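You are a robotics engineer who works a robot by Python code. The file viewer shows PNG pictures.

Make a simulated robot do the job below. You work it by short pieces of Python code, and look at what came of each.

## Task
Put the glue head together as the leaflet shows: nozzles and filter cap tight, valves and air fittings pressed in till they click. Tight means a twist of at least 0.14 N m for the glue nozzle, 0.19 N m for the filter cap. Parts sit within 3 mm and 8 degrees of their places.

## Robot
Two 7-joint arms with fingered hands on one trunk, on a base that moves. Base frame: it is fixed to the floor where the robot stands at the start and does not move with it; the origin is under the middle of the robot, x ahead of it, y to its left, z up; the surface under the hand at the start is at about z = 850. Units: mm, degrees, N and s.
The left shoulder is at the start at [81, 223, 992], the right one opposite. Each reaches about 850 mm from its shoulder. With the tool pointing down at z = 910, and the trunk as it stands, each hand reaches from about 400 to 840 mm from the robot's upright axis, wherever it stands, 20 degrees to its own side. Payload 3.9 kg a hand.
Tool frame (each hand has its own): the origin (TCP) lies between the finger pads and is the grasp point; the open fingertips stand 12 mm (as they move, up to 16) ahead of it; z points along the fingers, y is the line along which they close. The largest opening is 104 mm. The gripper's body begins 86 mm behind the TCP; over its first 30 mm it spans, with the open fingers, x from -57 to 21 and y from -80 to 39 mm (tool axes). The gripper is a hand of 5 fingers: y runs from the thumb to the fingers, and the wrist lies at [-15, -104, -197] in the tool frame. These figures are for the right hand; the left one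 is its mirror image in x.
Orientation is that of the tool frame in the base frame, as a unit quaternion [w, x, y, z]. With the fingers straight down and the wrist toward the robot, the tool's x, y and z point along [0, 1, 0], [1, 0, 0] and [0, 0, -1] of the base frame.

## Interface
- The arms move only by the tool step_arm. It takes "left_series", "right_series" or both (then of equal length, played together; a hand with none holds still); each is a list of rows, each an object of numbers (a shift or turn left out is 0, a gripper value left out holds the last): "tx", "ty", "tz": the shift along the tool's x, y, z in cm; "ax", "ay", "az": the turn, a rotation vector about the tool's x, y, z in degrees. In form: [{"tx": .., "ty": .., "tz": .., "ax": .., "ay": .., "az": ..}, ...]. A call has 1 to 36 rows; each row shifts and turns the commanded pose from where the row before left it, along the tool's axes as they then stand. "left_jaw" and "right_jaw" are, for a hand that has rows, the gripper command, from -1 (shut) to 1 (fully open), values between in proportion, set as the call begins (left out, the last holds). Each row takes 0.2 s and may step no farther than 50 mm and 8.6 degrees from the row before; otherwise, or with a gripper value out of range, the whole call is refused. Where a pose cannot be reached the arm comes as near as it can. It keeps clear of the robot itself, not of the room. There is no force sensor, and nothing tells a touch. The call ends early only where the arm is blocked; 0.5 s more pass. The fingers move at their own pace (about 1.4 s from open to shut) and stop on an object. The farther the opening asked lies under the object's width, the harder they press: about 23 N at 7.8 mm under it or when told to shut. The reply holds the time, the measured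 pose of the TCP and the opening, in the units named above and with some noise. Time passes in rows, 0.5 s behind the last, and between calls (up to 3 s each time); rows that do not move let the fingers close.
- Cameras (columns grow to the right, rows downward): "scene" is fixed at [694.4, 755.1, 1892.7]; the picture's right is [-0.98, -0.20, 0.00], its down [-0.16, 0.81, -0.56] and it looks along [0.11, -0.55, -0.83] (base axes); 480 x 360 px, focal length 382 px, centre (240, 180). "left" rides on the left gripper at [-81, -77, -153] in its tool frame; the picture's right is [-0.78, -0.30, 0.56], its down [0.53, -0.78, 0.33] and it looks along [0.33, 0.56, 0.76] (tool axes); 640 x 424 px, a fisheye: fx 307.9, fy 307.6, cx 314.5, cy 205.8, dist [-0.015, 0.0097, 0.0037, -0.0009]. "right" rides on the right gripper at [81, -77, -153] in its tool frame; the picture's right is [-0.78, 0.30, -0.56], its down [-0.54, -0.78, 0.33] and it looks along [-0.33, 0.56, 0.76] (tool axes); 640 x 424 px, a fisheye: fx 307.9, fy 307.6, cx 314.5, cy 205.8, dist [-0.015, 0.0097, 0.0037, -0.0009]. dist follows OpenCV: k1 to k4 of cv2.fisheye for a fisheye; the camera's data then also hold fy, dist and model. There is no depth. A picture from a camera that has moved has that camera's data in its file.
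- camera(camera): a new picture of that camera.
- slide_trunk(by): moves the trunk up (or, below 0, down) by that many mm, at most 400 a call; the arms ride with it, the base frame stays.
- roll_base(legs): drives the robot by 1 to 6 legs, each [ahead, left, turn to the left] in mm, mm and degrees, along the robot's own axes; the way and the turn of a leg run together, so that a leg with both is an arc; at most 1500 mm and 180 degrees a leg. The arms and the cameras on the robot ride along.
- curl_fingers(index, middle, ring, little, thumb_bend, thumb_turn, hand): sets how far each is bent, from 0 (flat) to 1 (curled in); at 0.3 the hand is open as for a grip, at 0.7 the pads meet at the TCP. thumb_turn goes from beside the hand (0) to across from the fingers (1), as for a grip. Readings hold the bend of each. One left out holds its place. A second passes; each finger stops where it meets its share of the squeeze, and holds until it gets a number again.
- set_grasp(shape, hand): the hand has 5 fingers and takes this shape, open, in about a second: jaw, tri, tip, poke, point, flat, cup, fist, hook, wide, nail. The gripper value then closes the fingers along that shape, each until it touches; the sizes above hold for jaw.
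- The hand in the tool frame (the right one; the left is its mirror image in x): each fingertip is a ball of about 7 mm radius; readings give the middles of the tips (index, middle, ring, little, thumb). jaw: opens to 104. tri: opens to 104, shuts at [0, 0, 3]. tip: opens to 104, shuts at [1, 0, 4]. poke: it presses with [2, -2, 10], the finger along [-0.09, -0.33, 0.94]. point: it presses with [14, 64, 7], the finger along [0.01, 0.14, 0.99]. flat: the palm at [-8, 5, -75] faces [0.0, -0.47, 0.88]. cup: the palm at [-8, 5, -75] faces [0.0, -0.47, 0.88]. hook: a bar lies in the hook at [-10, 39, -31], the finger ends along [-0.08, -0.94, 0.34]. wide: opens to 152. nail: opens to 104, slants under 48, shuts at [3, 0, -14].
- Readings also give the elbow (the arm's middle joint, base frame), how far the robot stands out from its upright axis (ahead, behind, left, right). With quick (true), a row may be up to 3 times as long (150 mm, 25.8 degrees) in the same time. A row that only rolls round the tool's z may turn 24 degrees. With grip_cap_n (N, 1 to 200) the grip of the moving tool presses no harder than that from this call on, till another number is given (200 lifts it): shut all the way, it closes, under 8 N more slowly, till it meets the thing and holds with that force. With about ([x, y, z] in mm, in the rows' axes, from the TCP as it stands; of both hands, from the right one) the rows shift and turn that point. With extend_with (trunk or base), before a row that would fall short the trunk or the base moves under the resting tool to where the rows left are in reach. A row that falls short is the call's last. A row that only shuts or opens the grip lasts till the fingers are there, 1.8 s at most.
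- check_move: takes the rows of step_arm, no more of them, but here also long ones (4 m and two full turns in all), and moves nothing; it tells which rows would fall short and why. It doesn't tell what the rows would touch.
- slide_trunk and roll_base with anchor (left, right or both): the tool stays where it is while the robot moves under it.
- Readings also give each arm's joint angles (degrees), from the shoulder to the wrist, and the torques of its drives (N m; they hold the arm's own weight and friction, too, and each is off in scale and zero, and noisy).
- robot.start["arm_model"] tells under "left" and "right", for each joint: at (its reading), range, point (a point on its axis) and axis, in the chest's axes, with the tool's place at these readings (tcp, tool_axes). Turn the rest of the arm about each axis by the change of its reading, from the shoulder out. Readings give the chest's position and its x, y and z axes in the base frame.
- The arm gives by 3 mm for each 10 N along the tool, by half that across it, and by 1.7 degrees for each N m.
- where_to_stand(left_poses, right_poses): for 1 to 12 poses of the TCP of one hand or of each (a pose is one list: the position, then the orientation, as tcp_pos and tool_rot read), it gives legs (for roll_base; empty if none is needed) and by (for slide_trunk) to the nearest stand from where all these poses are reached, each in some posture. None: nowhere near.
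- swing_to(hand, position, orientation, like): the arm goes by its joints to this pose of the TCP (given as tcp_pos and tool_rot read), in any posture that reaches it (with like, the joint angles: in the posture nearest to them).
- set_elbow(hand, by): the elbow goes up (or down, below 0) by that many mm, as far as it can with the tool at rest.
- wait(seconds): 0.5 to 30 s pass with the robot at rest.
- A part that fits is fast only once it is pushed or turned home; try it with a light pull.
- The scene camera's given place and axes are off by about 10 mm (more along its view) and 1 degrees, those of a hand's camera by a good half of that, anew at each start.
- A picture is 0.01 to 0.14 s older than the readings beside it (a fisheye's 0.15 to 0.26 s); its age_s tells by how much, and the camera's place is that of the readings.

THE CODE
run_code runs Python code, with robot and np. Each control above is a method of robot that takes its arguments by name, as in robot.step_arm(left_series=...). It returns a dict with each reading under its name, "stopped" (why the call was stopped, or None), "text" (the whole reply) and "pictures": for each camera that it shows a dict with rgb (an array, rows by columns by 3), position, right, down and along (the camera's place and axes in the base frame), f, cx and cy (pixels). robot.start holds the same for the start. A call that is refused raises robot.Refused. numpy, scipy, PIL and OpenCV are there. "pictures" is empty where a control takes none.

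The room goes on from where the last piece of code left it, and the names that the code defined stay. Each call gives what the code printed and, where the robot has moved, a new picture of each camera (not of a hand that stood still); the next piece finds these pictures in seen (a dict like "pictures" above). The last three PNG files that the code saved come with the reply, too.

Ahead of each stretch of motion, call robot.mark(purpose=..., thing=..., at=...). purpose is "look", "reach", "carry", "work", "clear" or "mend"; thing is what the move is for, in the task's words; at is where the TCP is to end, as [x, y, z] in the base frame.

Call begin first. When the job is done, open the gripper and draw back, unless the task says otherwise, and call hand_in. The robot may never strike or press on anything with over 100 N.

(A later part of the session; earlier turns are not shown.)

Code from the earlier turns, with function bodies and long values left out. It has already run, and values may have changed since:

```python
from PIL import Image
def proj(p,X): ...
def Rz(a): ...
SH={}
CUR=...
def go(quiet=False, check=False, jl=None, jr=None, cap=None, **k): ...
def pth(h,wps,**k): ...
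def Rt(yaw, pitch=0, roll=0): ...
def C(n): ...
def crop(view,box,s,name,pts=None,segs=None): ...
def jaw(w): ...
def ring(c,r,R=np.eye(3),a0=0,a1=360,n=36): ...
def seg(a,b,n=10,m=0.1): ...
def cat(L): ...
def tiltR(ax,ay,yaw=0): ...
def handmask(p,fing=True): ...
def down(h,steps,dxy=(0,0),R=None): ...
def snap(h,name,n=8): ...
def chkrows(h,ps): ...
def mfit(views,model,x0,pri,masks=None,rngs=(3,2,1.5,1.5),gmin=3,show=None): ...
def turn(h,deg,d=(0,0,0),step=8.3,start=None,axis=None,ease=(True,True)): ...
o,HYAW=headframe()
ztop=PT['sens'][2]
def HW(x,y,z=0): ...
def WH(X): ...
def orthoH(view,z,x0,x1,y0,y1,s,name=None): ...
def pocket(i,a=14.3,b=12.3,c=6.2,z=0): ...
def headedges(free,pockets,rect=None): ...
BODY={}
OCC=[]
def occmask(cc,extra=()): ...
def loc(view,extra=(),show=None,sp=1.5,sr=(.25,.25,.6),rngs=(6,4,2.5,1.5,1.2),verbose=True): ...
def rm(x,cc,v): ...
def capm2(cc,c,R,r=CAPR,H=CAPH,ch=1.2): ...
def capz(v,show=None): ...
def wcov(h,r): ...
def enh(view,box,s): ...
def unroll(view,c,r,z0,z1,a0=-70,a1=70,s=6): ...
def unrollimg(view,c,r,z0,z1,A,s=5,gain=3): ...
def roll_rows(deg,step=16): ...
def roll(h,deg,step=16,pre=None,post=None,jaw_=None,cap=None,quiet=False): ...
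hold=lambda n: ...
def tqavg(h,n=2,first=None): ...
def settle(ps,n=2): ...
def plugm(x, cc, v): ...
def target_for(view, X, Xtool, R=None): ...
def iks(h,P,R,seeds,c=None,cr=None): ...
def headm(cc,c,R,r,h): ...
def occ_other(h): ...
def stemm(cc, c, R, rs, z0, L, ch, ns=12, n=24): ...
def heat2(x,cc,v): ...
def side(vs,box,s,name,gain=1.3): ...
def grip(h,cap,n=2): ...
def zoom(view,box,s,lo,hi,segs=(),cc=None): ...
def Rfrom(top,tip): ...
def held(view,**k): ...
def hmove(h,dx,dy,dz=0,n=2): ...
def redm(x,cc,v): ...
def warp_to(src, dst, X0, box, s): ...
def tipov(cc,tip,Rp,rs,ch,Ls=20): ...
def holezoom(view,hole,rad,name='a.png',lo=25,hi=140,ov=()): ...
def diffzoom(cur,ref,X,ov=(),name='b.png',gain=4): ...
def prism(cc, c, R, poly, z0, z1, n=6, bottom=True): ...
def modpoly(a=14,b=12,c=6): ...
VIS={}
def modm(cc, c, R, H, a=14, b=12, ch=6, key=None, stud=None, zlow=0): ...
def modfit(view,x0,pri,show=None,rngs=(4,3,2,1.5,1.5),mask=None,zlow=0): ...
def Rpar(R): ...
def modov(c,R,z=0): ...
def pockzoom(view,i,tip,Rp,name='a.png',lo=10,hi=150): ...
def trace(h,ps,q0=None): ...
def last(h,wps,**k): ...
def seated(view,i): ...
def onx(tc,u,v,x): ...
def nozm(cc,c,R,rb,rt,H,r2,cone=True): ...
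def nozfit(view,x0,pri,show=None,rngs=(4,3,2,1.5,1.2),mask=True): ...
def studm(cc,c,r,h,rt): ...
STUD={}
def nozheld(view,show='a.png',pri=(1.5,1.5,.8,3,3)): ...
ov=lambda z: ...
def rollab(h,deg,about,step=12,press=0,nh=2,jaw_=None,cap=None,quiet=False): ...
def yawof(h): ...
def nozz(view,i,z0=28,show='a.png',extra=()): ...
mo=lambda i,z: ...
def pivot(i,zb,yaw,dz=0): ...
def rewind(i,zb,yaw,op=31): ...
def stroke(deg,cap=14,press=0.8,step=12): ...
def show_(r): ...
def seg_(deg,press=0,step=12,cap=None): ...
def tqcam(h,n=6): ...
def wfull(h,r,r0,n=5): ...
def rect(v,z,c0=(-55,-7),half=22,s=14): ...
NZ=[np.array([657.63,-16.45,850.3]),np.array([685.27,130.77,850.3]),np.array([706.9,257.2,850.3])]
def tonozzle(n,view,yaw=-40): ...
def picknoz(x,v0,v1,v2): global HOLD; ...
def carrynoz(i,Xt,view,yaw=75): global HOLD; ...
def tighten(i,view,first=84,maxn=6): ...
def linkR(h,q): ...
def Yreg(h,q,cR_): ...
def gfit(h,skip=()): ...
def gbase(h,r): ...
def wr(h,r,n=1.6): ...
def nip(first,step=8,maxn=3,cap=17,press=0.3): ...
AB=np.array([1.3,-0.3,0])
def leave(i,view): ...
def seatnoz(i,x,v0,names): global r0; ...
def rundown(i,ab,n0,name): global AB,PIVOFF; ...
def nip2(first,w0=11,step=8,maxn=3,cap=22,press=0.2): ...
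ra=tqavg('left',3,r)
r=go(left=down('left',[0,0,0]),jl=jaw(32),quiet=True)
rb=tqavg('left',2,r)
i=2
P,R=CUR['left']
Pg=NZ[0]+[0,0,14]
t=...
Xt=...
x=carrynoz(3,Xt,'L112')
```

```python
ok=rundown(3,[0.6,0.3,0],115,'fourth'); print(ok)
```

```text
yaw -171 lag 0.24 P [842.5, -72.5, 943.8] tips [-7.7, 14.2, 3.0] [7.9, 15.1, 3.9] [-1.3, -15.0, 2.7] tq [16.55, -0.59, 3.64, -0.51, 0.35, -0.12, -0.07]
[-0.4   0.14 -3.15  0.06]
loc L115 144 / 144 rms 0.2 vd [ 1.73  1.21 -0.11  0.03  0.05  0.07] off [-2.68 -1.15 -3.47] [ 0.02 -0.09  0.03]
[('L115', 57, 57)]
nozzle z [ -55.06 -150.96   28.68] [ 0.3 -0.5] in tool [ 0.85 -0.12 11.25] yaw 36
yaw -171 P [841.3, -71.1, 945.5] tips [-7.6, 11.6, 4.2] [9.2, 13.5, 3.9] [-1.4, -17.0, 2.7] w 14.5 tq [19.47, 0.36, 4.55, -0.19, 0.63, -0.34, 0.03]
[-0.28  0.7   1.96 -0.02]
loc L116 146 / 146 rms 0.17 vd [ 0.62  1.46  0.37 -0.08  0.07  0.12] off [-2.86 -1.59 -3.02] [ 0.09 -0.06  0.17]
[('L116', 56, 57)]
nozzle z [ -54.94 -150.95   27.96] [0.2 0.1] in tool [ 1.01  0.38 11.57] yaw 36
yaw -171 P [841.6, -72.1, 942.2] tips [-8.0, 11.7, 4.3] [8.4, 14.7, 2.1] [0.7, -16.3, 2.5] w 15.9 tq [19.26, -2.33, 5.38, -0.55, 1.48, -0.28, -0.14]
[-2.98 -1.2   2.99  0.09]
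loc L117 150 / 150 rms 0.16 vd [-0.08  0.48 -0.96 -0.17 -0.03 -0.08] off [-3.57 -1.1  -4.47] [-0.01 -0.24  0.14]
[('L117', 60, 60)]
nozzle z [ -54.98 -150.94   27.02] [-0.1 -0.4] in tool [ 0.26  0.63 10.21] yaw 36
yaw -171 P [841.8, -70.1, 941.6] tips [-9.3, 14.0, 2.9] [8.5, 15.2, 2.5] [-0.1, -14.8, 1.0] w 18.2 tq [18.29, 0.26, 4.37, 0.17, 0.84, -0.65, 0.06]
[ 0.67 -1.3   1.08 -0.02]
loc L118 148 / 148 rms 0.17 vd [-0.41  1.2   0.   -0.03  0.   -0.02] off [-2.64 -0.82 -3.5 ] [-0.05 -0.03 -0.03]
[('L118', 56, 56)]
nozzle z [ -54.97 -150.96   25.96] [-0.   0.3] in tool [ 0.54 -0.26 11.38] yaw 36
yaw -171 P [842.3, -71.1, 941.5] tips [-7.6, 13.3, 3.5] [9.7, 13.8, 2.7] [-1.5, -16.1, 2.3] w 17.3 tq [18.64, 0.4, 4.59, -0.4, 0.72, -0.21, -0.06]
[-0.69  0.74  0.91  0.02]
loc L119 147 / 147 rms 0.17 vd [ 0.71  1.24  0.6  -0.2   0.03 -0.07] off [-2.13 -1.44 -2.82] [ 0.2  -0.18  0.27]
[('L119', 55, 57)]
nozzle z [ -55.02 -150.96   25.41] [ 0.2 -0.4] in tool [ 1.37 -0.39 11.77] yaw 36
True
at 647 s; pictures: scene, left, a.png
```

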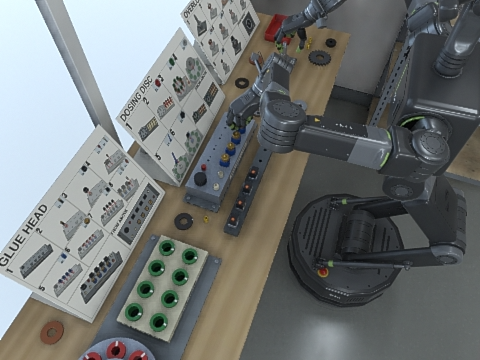

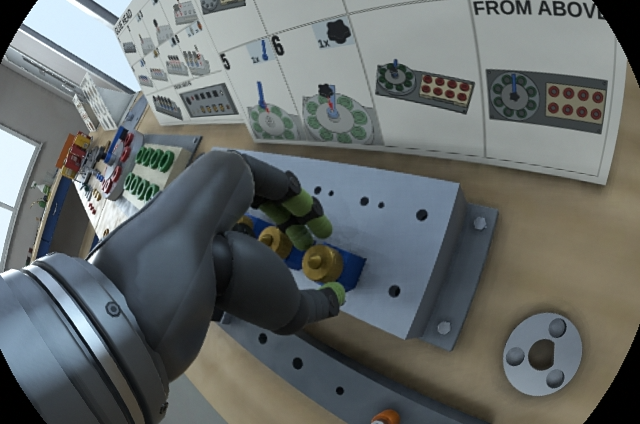

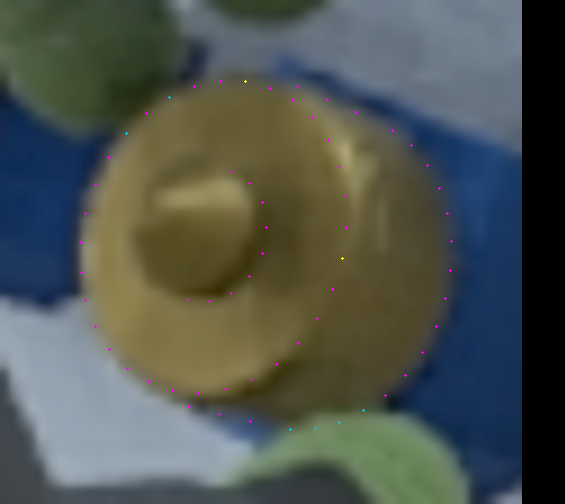

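```python
robot.mark(purpose='work',thing='tighten the fourth nozzle',at=CUR['left'][0].round().tolist())
w=nip2(42,w0=9.5,step=11,maxn=3,cap=23)
```

```text
tips [-9.1, 12.7, 3.6] [8.2, 15.3, 3.7] [-0.2, -16.0, 3.3] 15.5
yaw -6 tips [-8.7, 14.3, 4.1] [10.2, 13.2, 3.1] [-3.9, -15.3, 2.0] F tool [ 3.9 -1.  -0.1] Mz 0.17
yaw -17 tips [-8.3, 11.2, 2.6] [9.0, 15.8, 4.5] [-0.2, -15.0, 2.2] F tool [-2.5 -1.1  1. ] Mz 0.12
yaw -28 tips [-8.4, 10.8, 3.0] [9.0, 15.8, 4.5] [-1.8, -13.9, 1.4] F tool [-3.3 -0.   1.1] Mz 0.21
yaw -39 tips [-8.0, 7.5, 1.5] [9.7, 17.2, 3.9] [-0.5, -13.0, 2.1] F tool [-7.6 -0.4  1.5] Mz 0.15
held: F tool [-7.8 -0.6  1.5] Mz 0.13 [-0.5, -13.0, 2.1]
at 655 s; pictures: scene, left
```

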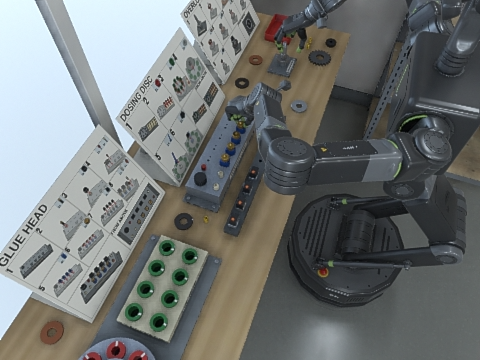

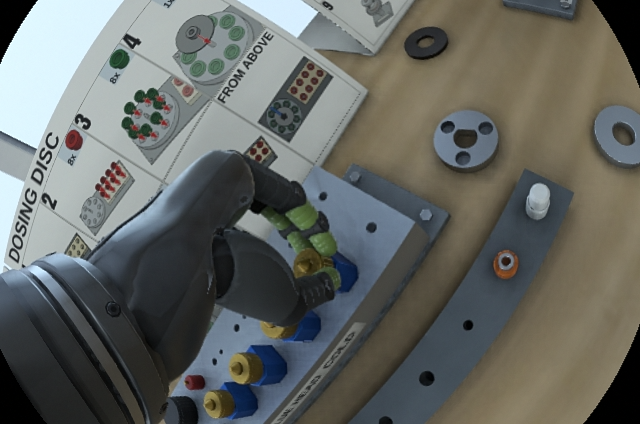

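```python
AB=np.array([0.6,-0.9,0]); PIVOFF=np.array([-2.5,-1.2,-2.9])
r=rewind(3,25.0,20,op=29); x=nozz('L120',3,25,show=None)
r=grip('left',20,1); deg=26
for k in range(4):
    r=rollab('left',-deg,AB,step=9 if deg>20 else 4,nh=1,quiet=True); t=r['left_fingertips']; w=wr('left',r)
    print('yaw',round(yawof('left')),'tips',t[0],t[1],t[4],'F tool',w[:3].round(1),'Mz',w[3].round(2)); deg=6
    if w[3]>0.27 or abs(t[4][0])>6.3 or t[4][1]>-12.5 or abs(t[0][1]-t[1][1])>6 or np.linalg.norm(w[:2])>6.5 or t[4][0]>1.5: break
ra=tqavg('left',2,r); w=wr('left',ra,3); print('held: F tool',w[:3].round(1),'Mz',w[3].round(2),ra['left_fingertips'][4])
```

```text
loc L120 100 / 100 rms 0.18 vd [-0.12  0.16  0.12 -0.15  0.03 -0.08] off [-3.58 -1.81 -4.39] [0.15 0.04 0.29]
[('L120', 58, 59)]
nozzle z [ -55.09 -150.95   24.22] [ 0.5 -0.4] in tool [ 0.74  0.26 11.89] yaw 20
tips [-10.0, 16.5, 4.0] [7.9, 14.9, 5.0] [0.9, -15.4, 3.5] w 14.9 (array([-2.34,  1.31]), 17.02, 4.17)
yaw -6 tips [-7.9, 16.1, 3.9] [8.3, 13.3, 3.5] [-5.7, -13.8, 3.0] F tool [ 3.5 -2.  -0.6] Mz 0.07
yaw -12 tips [-9.7, 16.4, 4.6] [8.3, 13.3, 3.5] [-1.7, -14.9, 3.1] F tool [ 2.8 -2.5  1.5] Mz 0.29
held: F tool [ 3.2 -0.1  0.6] Mz 0.15 [9.8, 5.8, -4.3]
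at 663 s; pictures: scene, left
```

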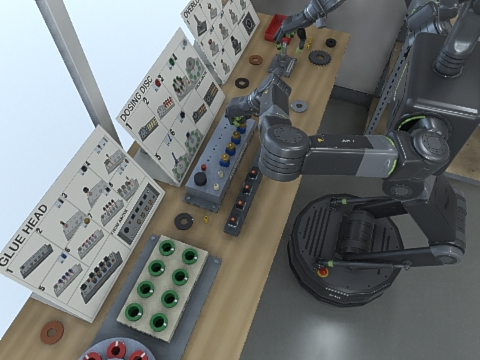

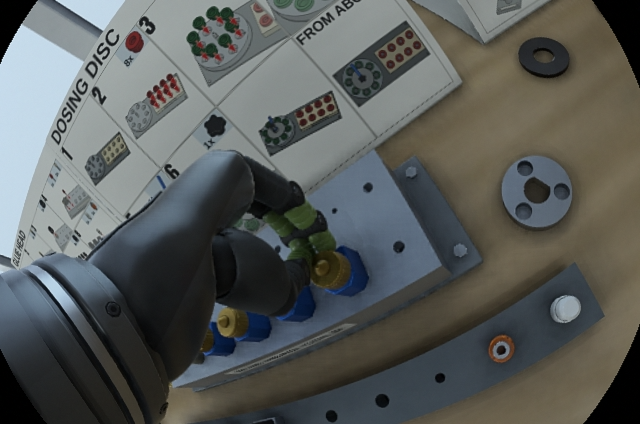

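```python
robot.mark(purpose='mend',thing='tighten the fourth nozzle after the thumb slipped',at=CUR['left'][0].round().tolist())
AB=np.array([0.7,-0.6,0]); PIVOFF=np.array([-2.6,-1.3,-3.0])
go(left=down('left',[0,0,0,0]),jl=jaw(30),cap=200,quiet=True)
P,R=pivot(3,24.9,yawof('left')); r=go(left=[(P,R),(P,R)],quiet=True); print('free',wr('left',r).round(2),r['left_fingertips']); x=nozz('L121',3,25)
go(left=down('left',[0]),jl=jaw(11.5),quiet=True); r=go(left=down('left',[0]),quiet=True); t=r['left_fingertips']; print('tips',t[0],t[1],t[4],r['left_width'],wr('left',r).round(2)); deg=30
for k in range(4):
    r=rollab('left',-deg,AB,step=9 if deg>20 else 5,nh=1,quiet=True); r=tqavg('left',1,r); t=r['left_fingertips']; w=wr('left',r,2.5)
    print('yaw',round(yawof('left')),'tips',t[0],t[1],t[4],'F tool',w[:3].round(1),'Mz',w[3].round(2)); deg=8
    if w[3]>0.25 or abs(t[4][0])>7 or t[4][1]>-12.5 or abs(t[0][1]-t[1][1])>6 or np.linalg.norm(w[:2])>6.5 or t[4][0]>2: break
```

```text
free [-0.67  0.63  0.52 -0.04] [[-9.1, 21.8, 3.7], [8.2, 21.5, 3.6], [24.7, -7.1, -54.9], [35.7, -8.1, -61.7], [-0.5, -24.3, 3.1]]
loc L121 105 / 105 rms 0.14 vd [ 0.48  0.59 -0.37 -0.09 -0.2  -0.08] off [-1.91 -1.69 -4.16] [ 0.16 -0.24  0.25]
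[('L121', 58, 59)]
nozzle z [ -54.9  -151.06   24.37] [0.1 0.9] in tool [ 0.75 -1.24 11.97] yaw -12
tips [-8.4, 15.0, 2.7] [9.4, 15.7, 3.3] [-1.1, -15.4, 1.6] 17.2 [ 0.14 -0.67  1.46  0.03]
yaw -42 tips [-9.6, 13.7, 2.4] [9.5, 13.1, 3.0] [-3.5, -14.2, 1.8] F tool [ 1.4 -2.8  2. ] Mz 0.14
yaw -50 tips [-8.9, 13.2, 3.3] [9.2, 8.5, 1.3] [10.9, -7.6, 0.0] F tool [ 4.6 -0.8  2.1] Mz 0.08
at 671 s; pictures: scene, left, a.png
```

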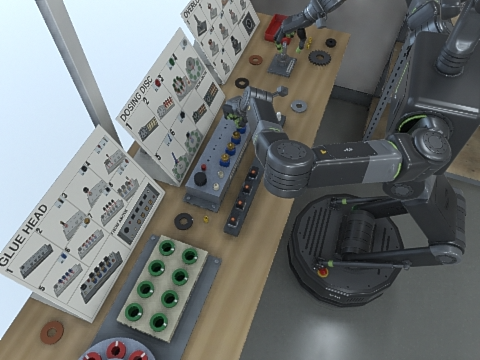

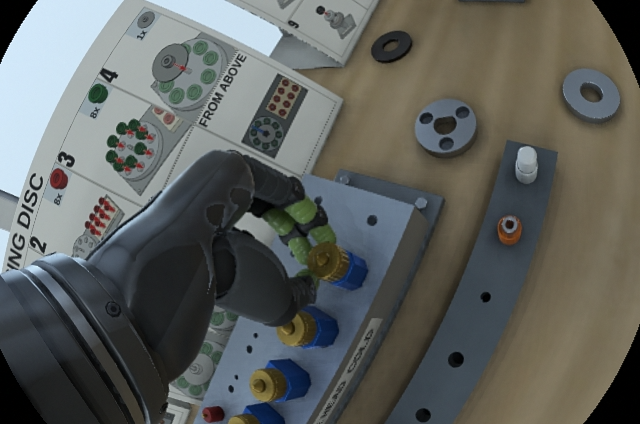

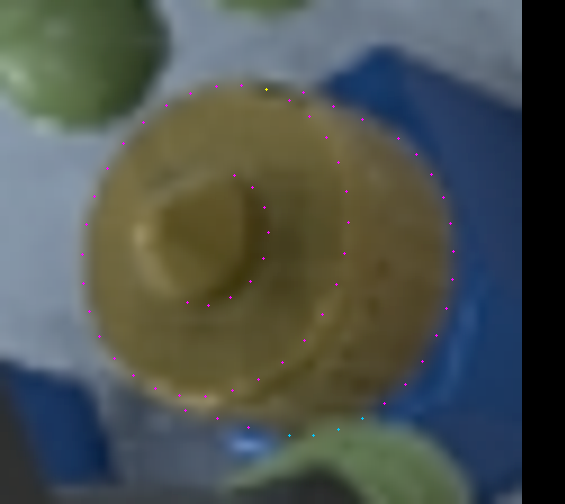

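```python
AB=np.array([1.0,-0.5,0]); PIVOFF=np.array([-2.4,-1.4,-3.0])
go(left=down('left',[0,0]),jl=jaw(30),quiet=True)
r=rewind(3,24.8,25,op=30); x=nozz('L122',3,25,show=None)
r=grip('left',15,1); deg=38
for k in range(3):
    r=rollab('left',-deg,AB,step=9 if deg>20 else 5,nh=1,quiet=True,press=0.4 if k==0 else 0); r=tqavg('left',1,r); t=r['left_fingertips']; w=wr('left',r,2.5)
    print('yaw',round(yawof('left')),'tips',t[0],t[1],t[4],'F tool',w[:3].round(1),'Mz',w[3].round(2),r['left_joint torques'].round(2)); deg=9
    if w[3]>0.2 or abs(t[4][0])>7 or t[4][1]>-12.5 or abs(t[0][1]-t[1][1])>6 or np.linalg.norm(w[:2])>6.5 or t[4][0]>2: break
ra=tqavg('left',3); print('held',wr('left',ra,3).round(2),ra['left_fingertips'][4])
```

```text
loc L122 104 / 104 rms 0.16 vd [ 0.55  1.19 -0.33 -0.14 -0.04 -0.05] off [-2.81 -1.38 -4.7 ] [-0.12 -0.42  0.16]
[('L122', 59, 59)]
nozzle z [ -54.96 -150.97   24.94] [ 0.2 -0. ] in tool [ 0.75 -0.16 10.75] yaw 25
tips [-8.6, 12.9, 3.9] [8.4, 14.8, 3.9] [-0.2, -17.3, 2.4] w 14.6 (array([ 1.51, -0.56]), 16.83, 3.4)
yaw -13 tips [-9.3, 14.3, 4.1] [9.4, 11.5, 2.2] [-3.1, -16.1, 3.2] F tool [ 3.4 -1.2  1.7] Mz 0.25 [15.86 -1.38  8.5  -0.76 -1.02  1.09 -0.02]
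held [ 4.27 -2.1   1.18  0.22] [-1.3, -15.7, 2.8]
at 680 s; pictures: scene, left
```

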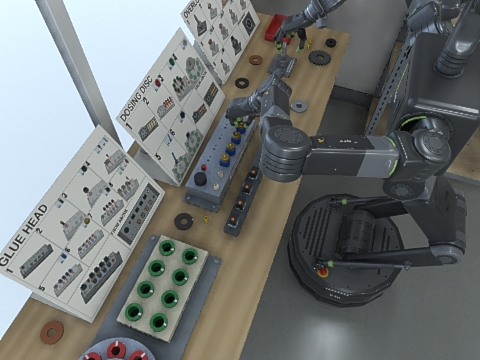

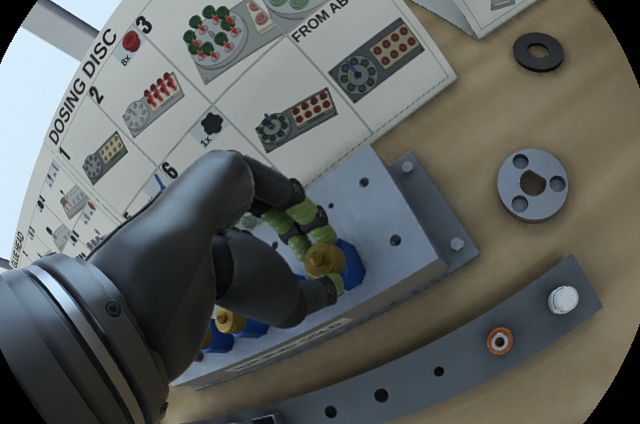

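```python
robot.mark(purpose='clear',thing='fourth nozzle',at=(CUR['left'][0]+[0,0,30]).round().tolist())
r=go(left=down('left',[0,0,0]),jl=jaw(32),quiet=True); print('free',wr('left',r).round(2)); x=nozz('L123',3,25,show=None)
i=3; OCC[:]=[o for o in OCC if np.linalg.norm(np.array(o[0])[:2]-HW(-55,-7-48*i)[:2])>1]+[(HW(-55,-7-48*i),17,ztop,ztop+42)]
D=[np.array([808.6,260.8,913.6]),np.array([798.0,203.9,913.6]),np.array([787.4,147.7,913.6]),np.array([777.0,90.5,913.6])]
ims=[]
for v,i in [('L60',3),('L60',2),('L83',3),('L83',1),('L74',2),('R17',3),('R21',2),('L84',2),('L77',3),('L80',3),('L76',3),('L95',3)]:
    u,w=proj(C(v),D[i]+[3,-5,-14]).round().astype(int); ims.append(zoom(v,(u-42,w-42,u+42,w+42),5,0,130))
Image.fromarray(np.vstack([np.hstack(ims[k:k+4]) for k in (0,4,8)])).save('a.png')
crop('L84',(0,90,200,280),6,'b.png')
print([k for k in SH if k[0] not in 'LR'])
```

```text
free [-0.51  0.32  0.15  0.01]
loc L123 104 / 104 rms 0.13 vd [ 0.13  0.43 -0.42  0.16 -0.13 -0.07] off [-2.36 -1.91 -3.62] [ 0.26 -0.1   0.37]
[('L123', 58, 60)]
nozzle z [ -55.07 -150.89   24.73] [ 0.4 -0.1] in tool [ 1.45 -0.67 11.65] yaw -13
['S0', 'S13']
at 682 s; pictures: scene, left, a.png, b.png
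```

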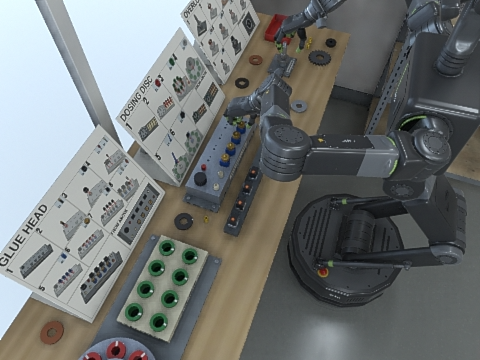

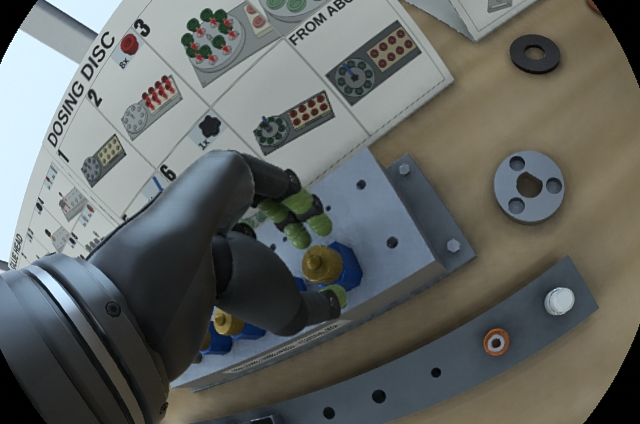

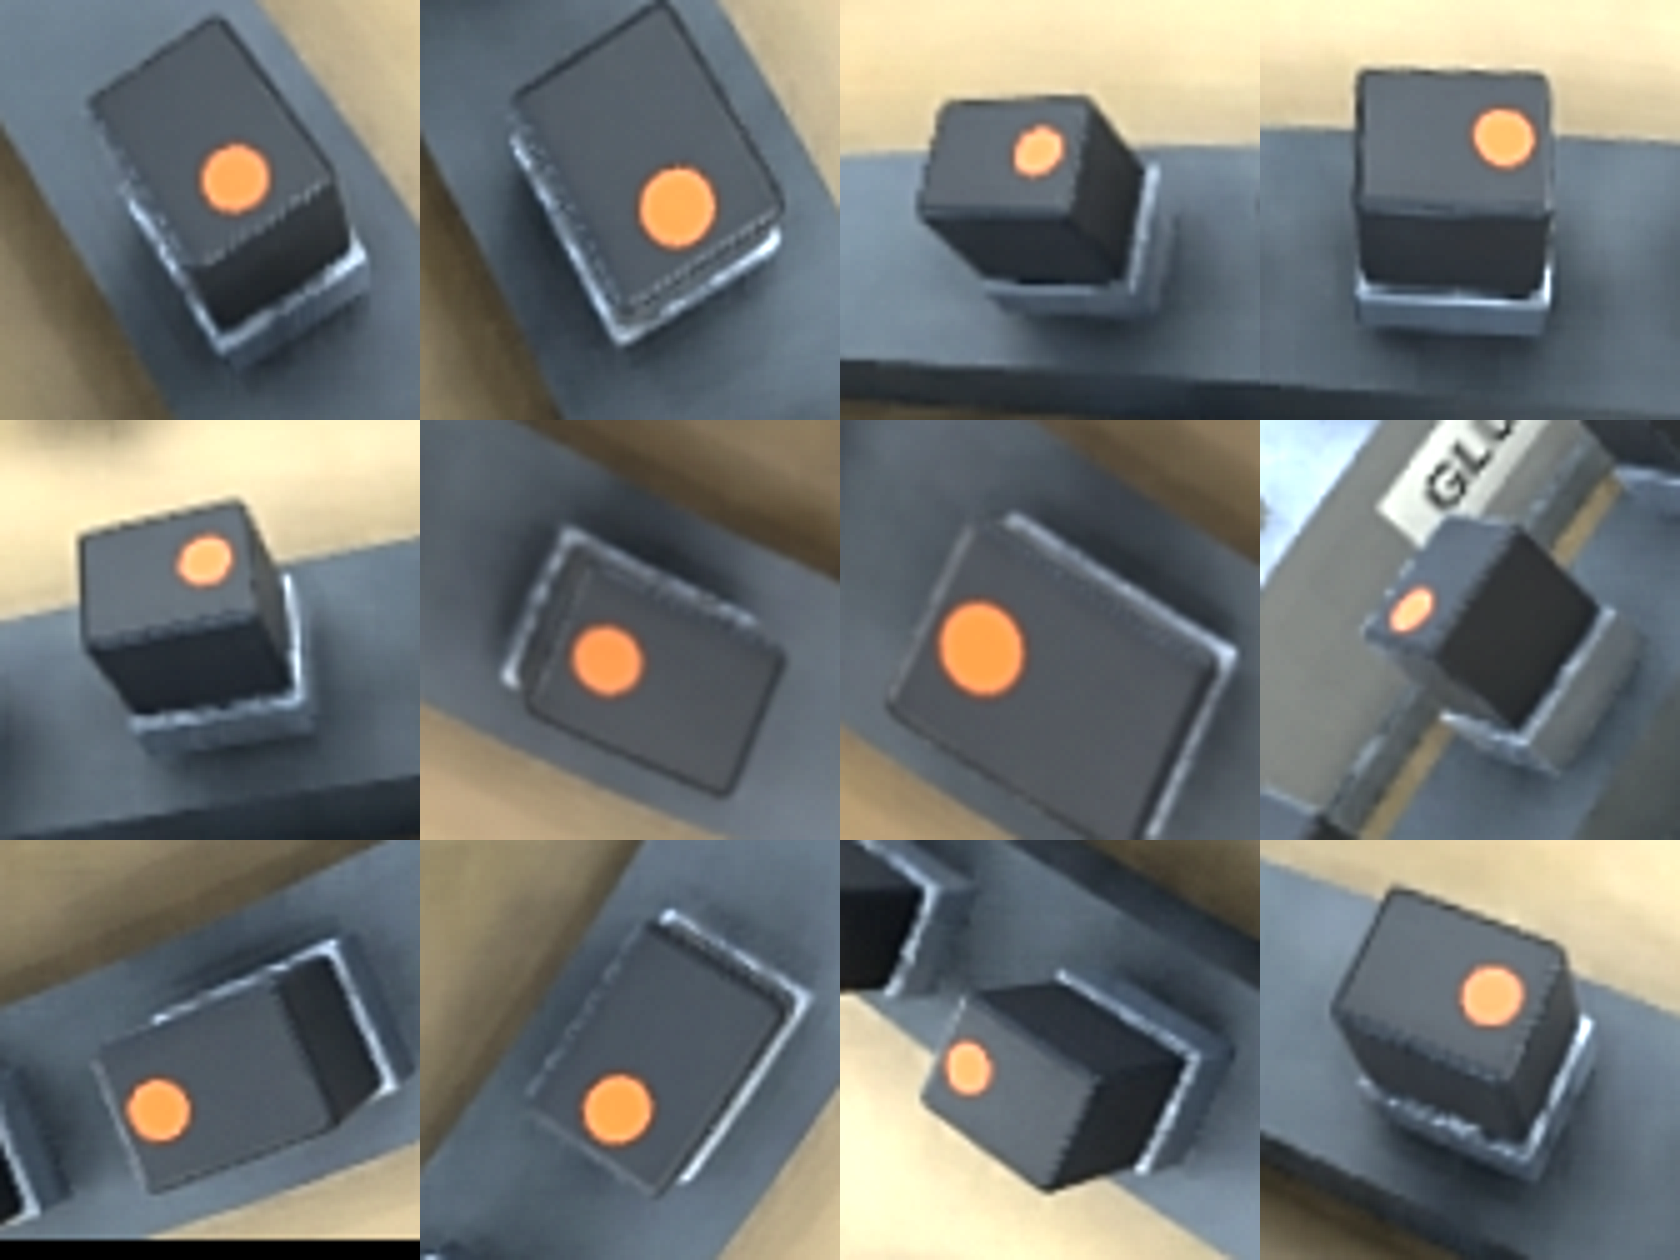

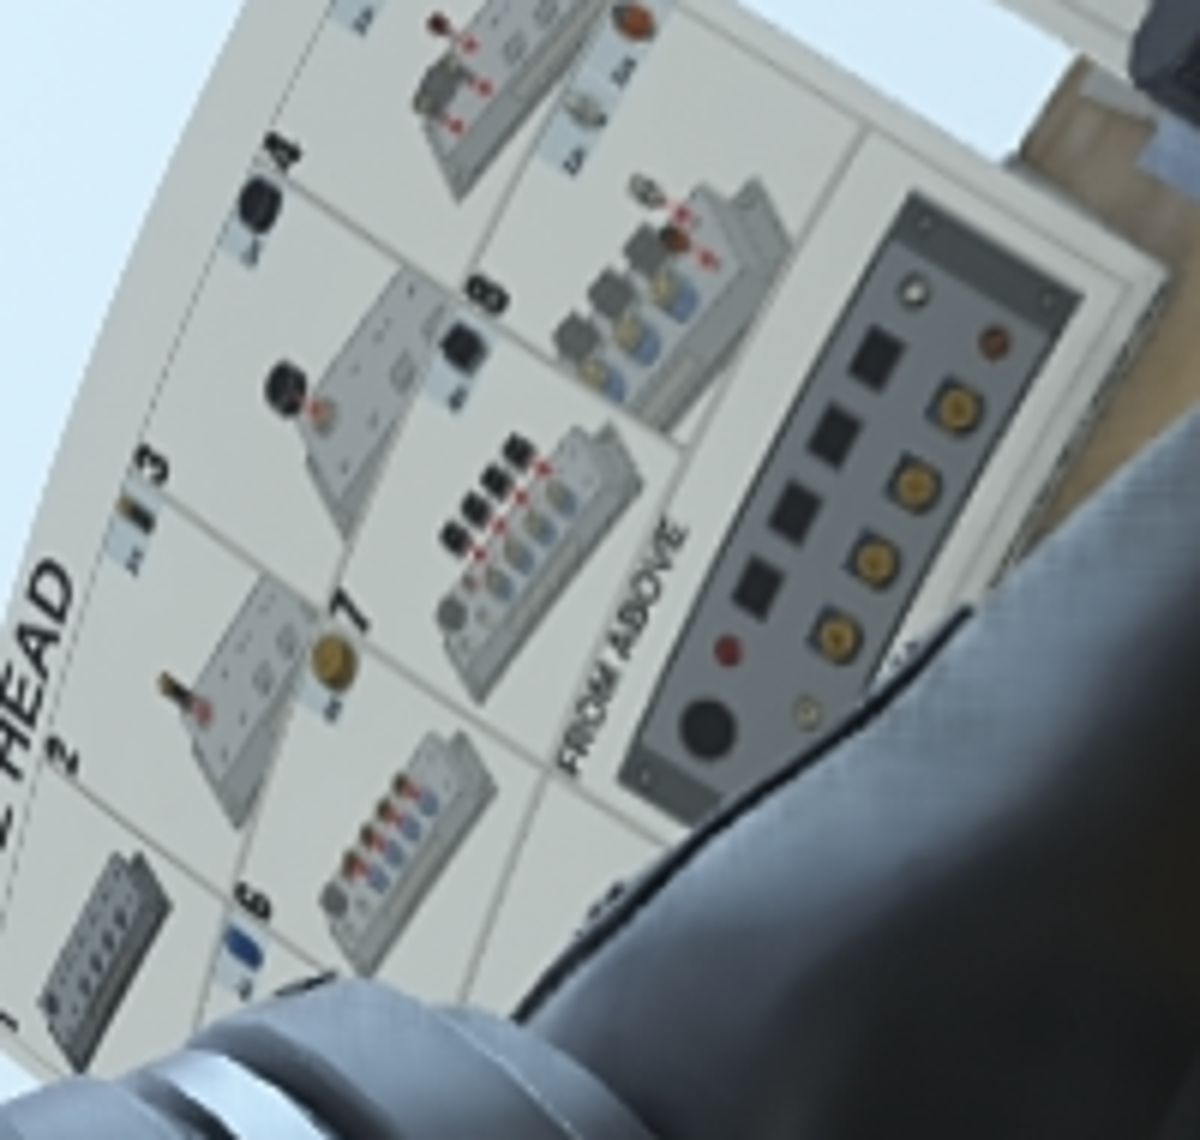

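```python
VAL=dict(a=12,b=15,H=38,fa=13.5,fb=16.5,fh=9,dx=-3,dy=8,rd=4.5)
def valm(cc,c,R,p,key,low=True):
    # c: centre of the flange's underside; x back, y left
    v=R.T@(cc['position']-c); L=[]; W=lambda x,y,z: c+R@np.array([x,y,z])
    sg=[(1,1),(-1,1),(-1,-1),(1,-1)]; nrm=[(0,1),(-1,0),(0,-1),(1,0)]
    vis=[(v[0]*n[0]+v[1]*n[1])>(p['a']*abs(n[0])+p['b']*abs(n[1]))+25 for n in nrm]; hid=[(v[0]*n[0]+v[1]*n[1])<(p['a']*abs(n[0])+p['b']*abs(n[1]))-10 for n in nrm]
    vis,hid=VIS.setdefault(key,(vis,hid))
    B=lambda i,z: W(sg[i%4][0]*p['a'],sg[i%4][1]*p['b'],z); F=lambda i,z: W(sg[i%4][0]*p['fa'],sg[i%4][1]*p['fb'],z)
    for i in range(4):
        if vis[i] or hid[i]: L.append(seg(B(i,p['H']),B(i+1,p['H']),7,.15))
        if vis[i]:
            L.append(seg(B(i,p['fh']),B(i+1,p['fh']),7,.15))
            if low: L.append(seg(F(i,0),F(i+1,0),7,.15))
        if (vis[i] and (hid[i-1] or vis[i-1])) or (hid[i] and vis[i-1]): L.append(seg(B(i,p['fh']+3),B(i,p['H']),7,.12))
    L.append(ring(W(p['dx'],p['dy'],p['H']),p['rd'],R,n=16))
    return cat(L)
KEYS=list(VAL)
def shapefit(i,vs,show):
    VIS.clear(); c0=D[i]-Rz(HYAW)@np.array([VAL['dx'],VAL['dy'],VAL['H']])
    x=mfit(vs,lambda x,cc,v: valm(cc,x[:3],Rz(x[3]),dict(zip(KEYS,x[4:])),v),list(c0)+[HYAW]+[VAL[k] for k in KEYS],[3,3,1,3,2,2,2,2,2,3,2,2,1],rngs=(6,4,3,2,1.5,1.2),show=show)
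    print(i,x[:4].round(2),dict(zip(KEYS,x[4:].round(2).tolist()))); return x
xa=shapefit(3,['L60','L83','L74','L77','L76','L95','L80','R17','L67'],'a.png')
```

```text
[('L60', 55, 57), ('L83', 89, 89), ('L74', 90, 90), ('L77', 57, 58), ('L76', 89, 91), ('L95', 87, 88), ('L80', 28, 30), ('R17', 30, 30), ('L67', 88, 89)]
3 [776.05  83.23 877.56 -10.2 ] {'a': 10.57, 'b': 13.45, 'H': 36.01, 'fa': 11.92, 'fb': 10.33, 'fh': 11.13, 'dx': -0.28, 'dy': 6.87, 'rd': 4.01}
at 682 s; pictures: a.png
```

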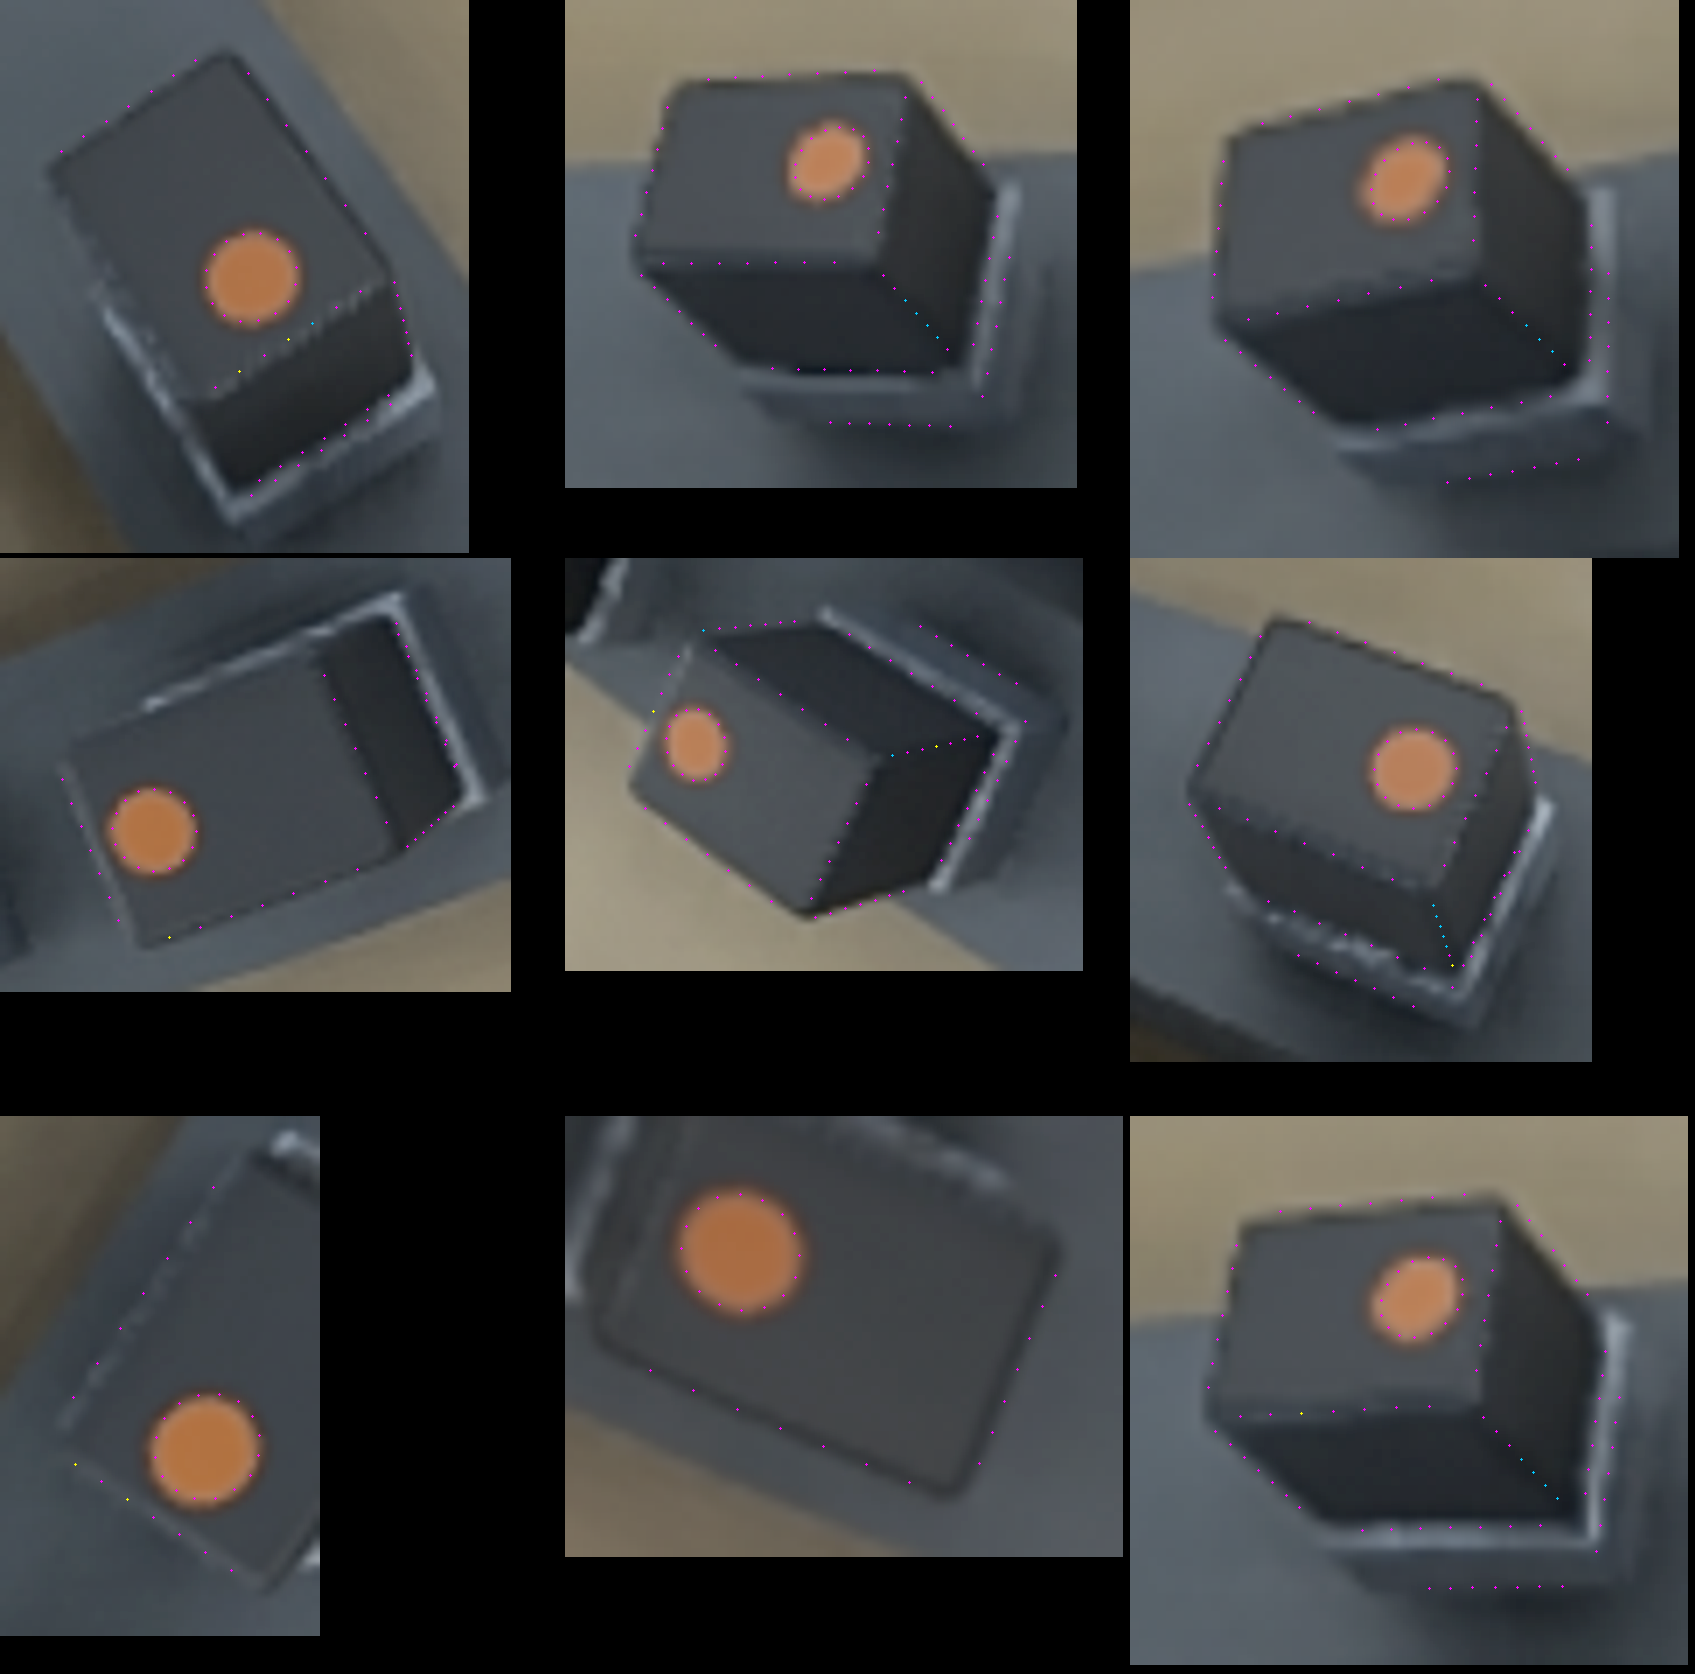

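```python
VAL.update(a=10.55,b=13.5,H=37.5,fa=12,fb=15,fh=12.5,dx=0,dy=7,rd=4.0)
D[3]=np.array([777.0,90.1,913.57])
def shapefit(i,vs,show):
    VIS.clear(); c0=D[i]-Rz(HYAW)@np.array([VAL['dx'],VAL['dy'],VAL['H']])
    x=mfit(vs,lambda x,cc,v: valm(cc,x[:3],Rz(x[3]),dict(zip(KEYS,x[4:])),v),list(c0)+[HYAW]+[VAL[k] for k in KEYS],[2,2,2,3,1,1,2,.3,.3,2,1,1,.5],rngs=(2.5,2,1.5,1.2),show=show)
    print(i,x[:4].round(2),dict(zip(KEYS,x[4:].round(2).tolist())),'top z',(x[2]+x[6]).round(2)); return x
xa=shapefit(3,['L60','L83','L74','L77','L76','L95','L80','R17','L67','L84'],None)
xb=shapefit(2,['L60','L83','L74','L76','L95','R17','R21','L67','L84'],'a.png')
```

```text
[('L60', 54, 57), ('L83', 87, 88), ('L74', 87, 87), ('L77', 56, 58), ('L76', 90, 91), ('L95', 87, 88), ('L80', 30, 30), ('R17', 30, 30), ('L67', 88, 89), ('L84', 82, 86)]
3 [776.14  83.25 877.83 -10.27] {'a': 10.55, 'b': 13.52, 'H': 35.85, 'fa': 11.9, 'fb': 15.27, 'fh': 11.09, 'dx': -0.33, 'dy': 6.85, 'rd': 4.0} top z 913.68
[('L60', 30, 30), ('L83', 92, 92), ('L74', 92, 92), ('L76', 91, 91), ('L95', 58, 58), ('R17', 29, 29), ('R21', 29, 29), ('L67', 90, 92), ('L84', 83, 87)]
2 [786.5  140.03 877.31  -9.27] {'a': 10.48, 'b': 13.49, 'H': 36.49, 'fa': 11.89, 'fb': 14.95, 'fh': 11.53, 'dx': -0.07, 'dy': 6.96, 'rd': 4.03} top z 913.8
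at 682 s; pictures: a.png
```

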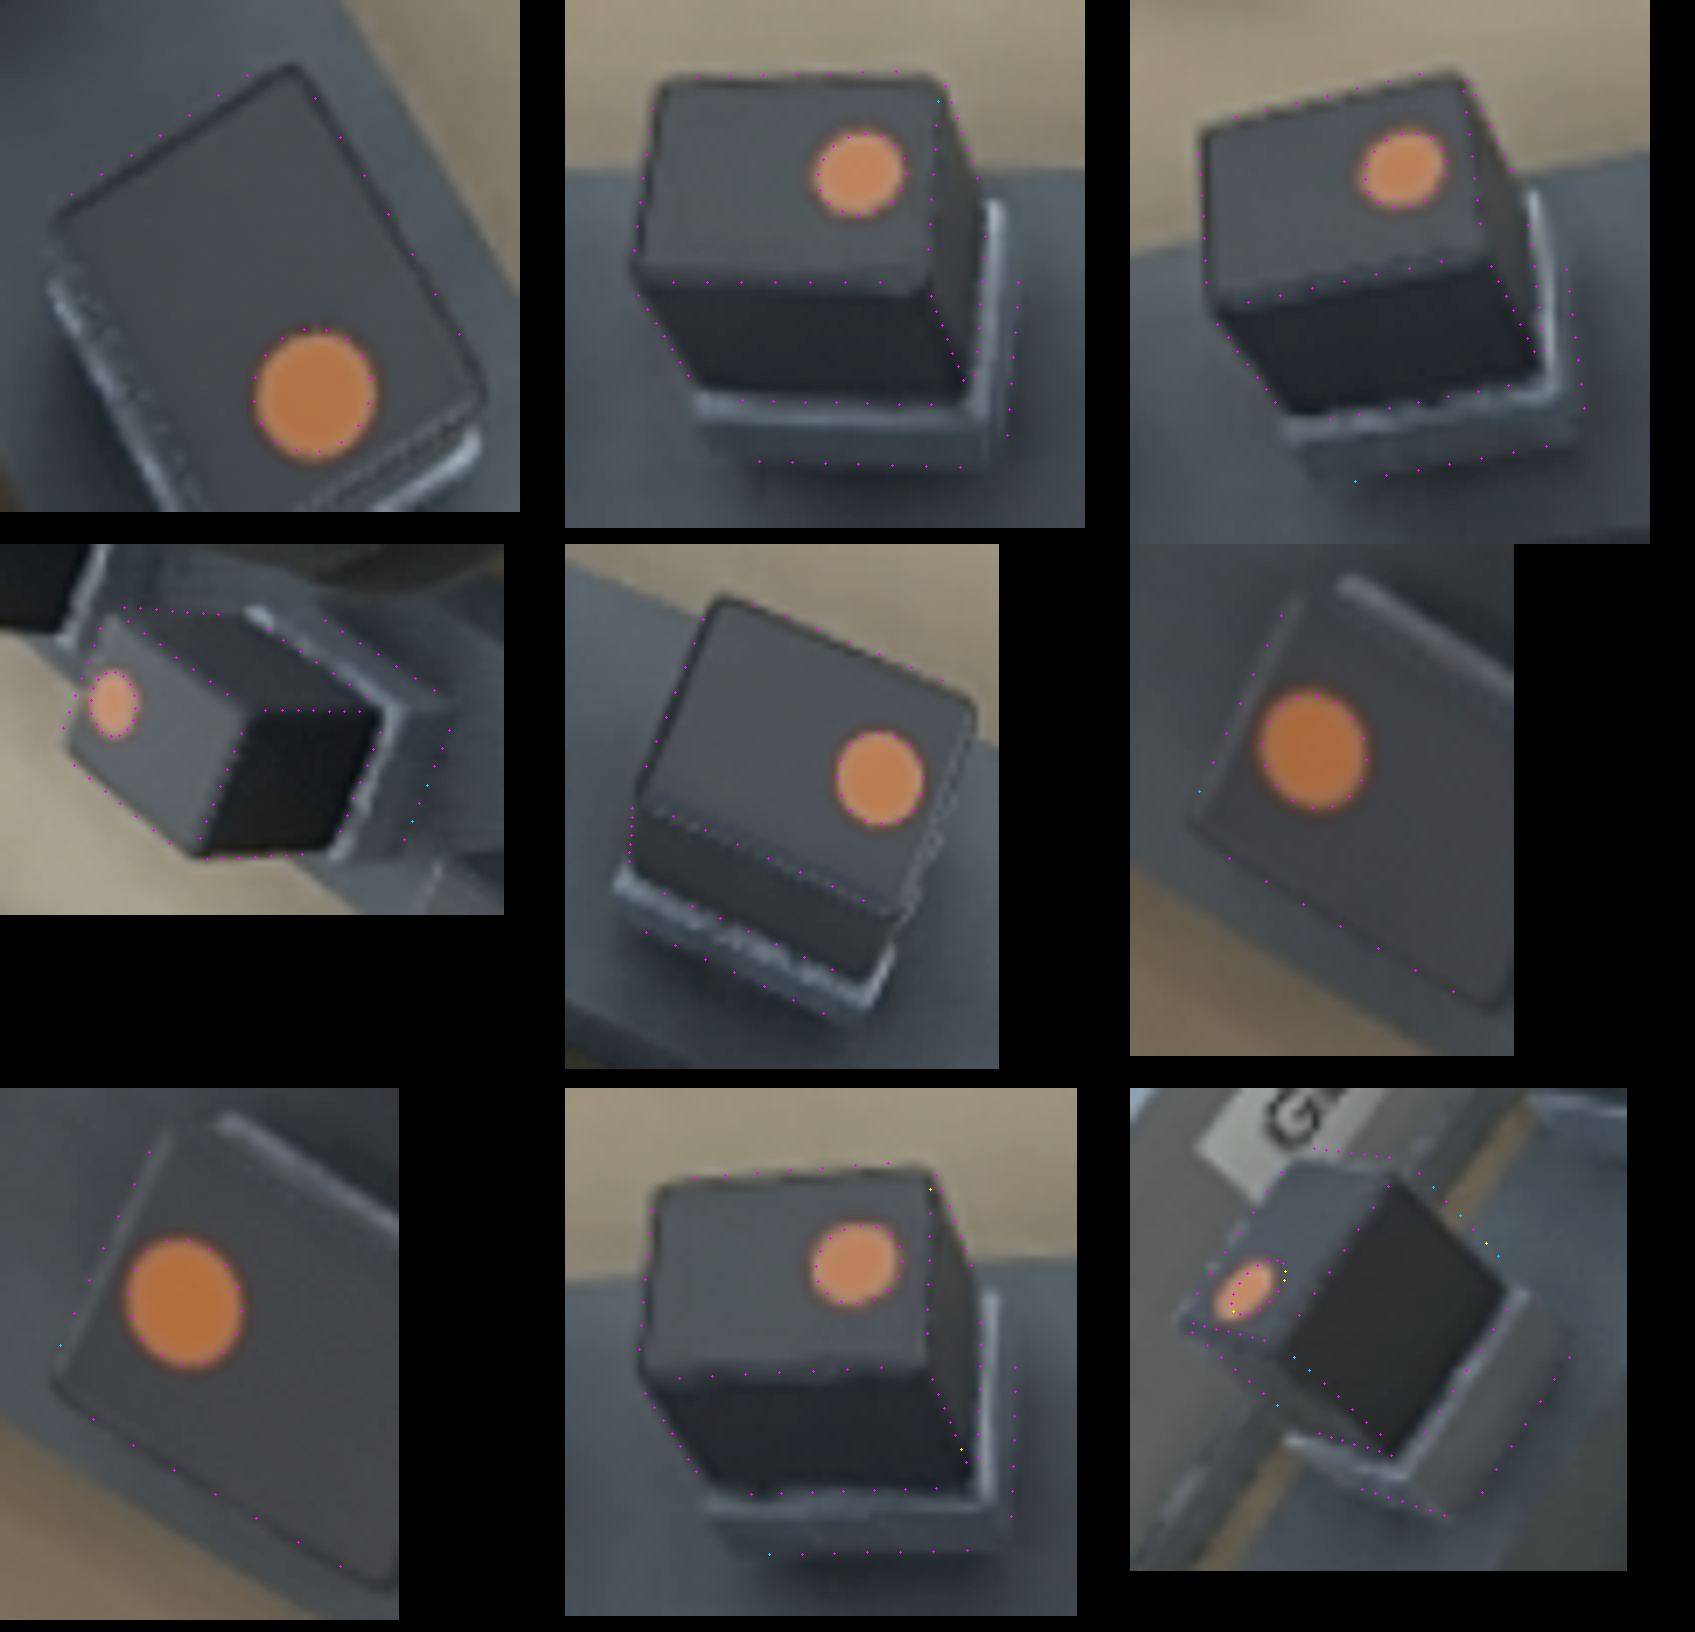

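```python
VAL.update(a=10.5,b=13.5,H=36.3,fa=11.9,fb=15,fh=11.3,dx=0,dy=7,rd=4.0)
def valfit(view,x0,pri,show=None,rngs=(3,2,1.5,1.2),low=True,mask=True):
    VIS.clear(); vs=[view] if isinstance(view,str) else view
    return mfit(vs,lambda x,cc,v: valm(cc,x[:3],tiltR(x[4],x[5],x[3]),VAL,v,low),x0,pri,masks={v:handmask(SH[v])|(BODY[SH[v]['cam']]>0) for v in vs} if mask else None,rngs=rngs,show=show)
VR={}
for i,vs in [(3,['L60','L83','L74','L77','L76','L95','L80','R17','L67']),(2,['L60','L83','L74','L76','L95','R17','R21','L67']),(1,['L60','L83','L74','L95','L67','R17','L82']),(0,['L83','L74','L67','L69','L73'])]:
    c0=D[i]-Rz(HYAW)@np.array([0,7,36.2]); VR[i]=valfit(vs,list(c0)+[HYAW,0,0],[2,2,.3,3,.05,.05],rngs=(4,3,2,1.5,1.2),mask=False); print(i,VR[i].round(2),WH(VR[i][:3]).round(2))
def tovalve(i,view):
    x=VR[i]; Rg=Rt(x[3]); Pg=x[:3]+[0,0,36.3-4]-np.array([-2.2,-1.0,-2.4])
    robot.mark(purpose='reach',thing='valve in the rack',at=Pg.round().tolist())
    P,R=CUR['left']; top=max(978,P[2]+32)
    ps=pth('left',[(np.r_[P[:2],top-6],R),(np.r_[0.5*(P[:2]+Pg[:2]),top+4],Rg),(Pg+[0,0,55],Rg),(Pg+[0,0,24],Rg)],v=26,blend=14)
    r=go(left=settle(ps),jl=jaw(36)); snap('left',view); loc(view,show='b.png')
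    y=valfit(view,x,[2,2,.5,2,.1,.1],show='a.png'); print(y.round(2),(y-x).round(2)); return y
y=tovalve(3,'L124')
```

```text
[('L60', 54, 57), ('L83', 84, 87), ('L74', 87, 87), ('L77', 58, 58), ('L76', 90, 91), ('L95', 88, 90), ('L80', 29, 30), ('R17', 30, 30), ('L67', 88, 90)]
3 [775.93  83.18 877.29  -9.66  -0.03   0.  ] [-148.63  -11.08  -27.52]
[('L60', 30, 30), ('L83', 92, 92), ('L74', 92, 92), ('L76', 91, 91), ('L95', 58, 58), ('R17', 29, 29), ('R21', 28, 29), ('L67', 91, 92)]
2 [786.42 140.   877.34  -9.09   0.    -0.02] [-148.64   46.7   -27.47]
[('L60', 26, 29), ('L83', 66, 69), ('L74', 71, 71), ('L95', 86, 87), ('L67', 71, 71), ('R17', 38, 38), ('L82', 30, 30)]
1 [797.23 196.74 878.07  -9.94  -0.01   0.  ] [-148.32  104.46  -26.74]
[('L83', 89, 92), ('L74', 88, 91), ('L67', 93, 93), ('L69', 91, 92), ('L73', 89, 93)]
0 [807.09 254.06 876.96  -8.62  -0.05   0.02] [-149.04  162.62  -27.85]
left P [774.7  83.1 933.1] err [-3.4 -1.1 -2.9] rerr [-0.1  0.1  0.1] w 35.3 q [107.3, 58.6, -119.0, 131.5, 46.7, -64.8, 85.3] tq [10.06, -2.32, 6.08, -0.51, -0.61, 0.12, -0.05] elb [605.1, 397.1, 1220.9]
t 685.5 stopped None chest [312.2, -59.1, 1182.5]
loc L124 129 / 129 rms 0.13 vd [ 0.31 -0.21  0.95  0.08  0.1  -0.  ] off [-3.34 -1.01 -2.72] [-0.02  0.28 -0.02]
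[('L124', 72, 73)]
[775.42  83.8  877.26 -11.75  -0.04   0.03] [-0.5   0.62 -0.03 -2.09 -0.01  0.03]
at 685 s; pictures: scene, left, b.png, a.png
```

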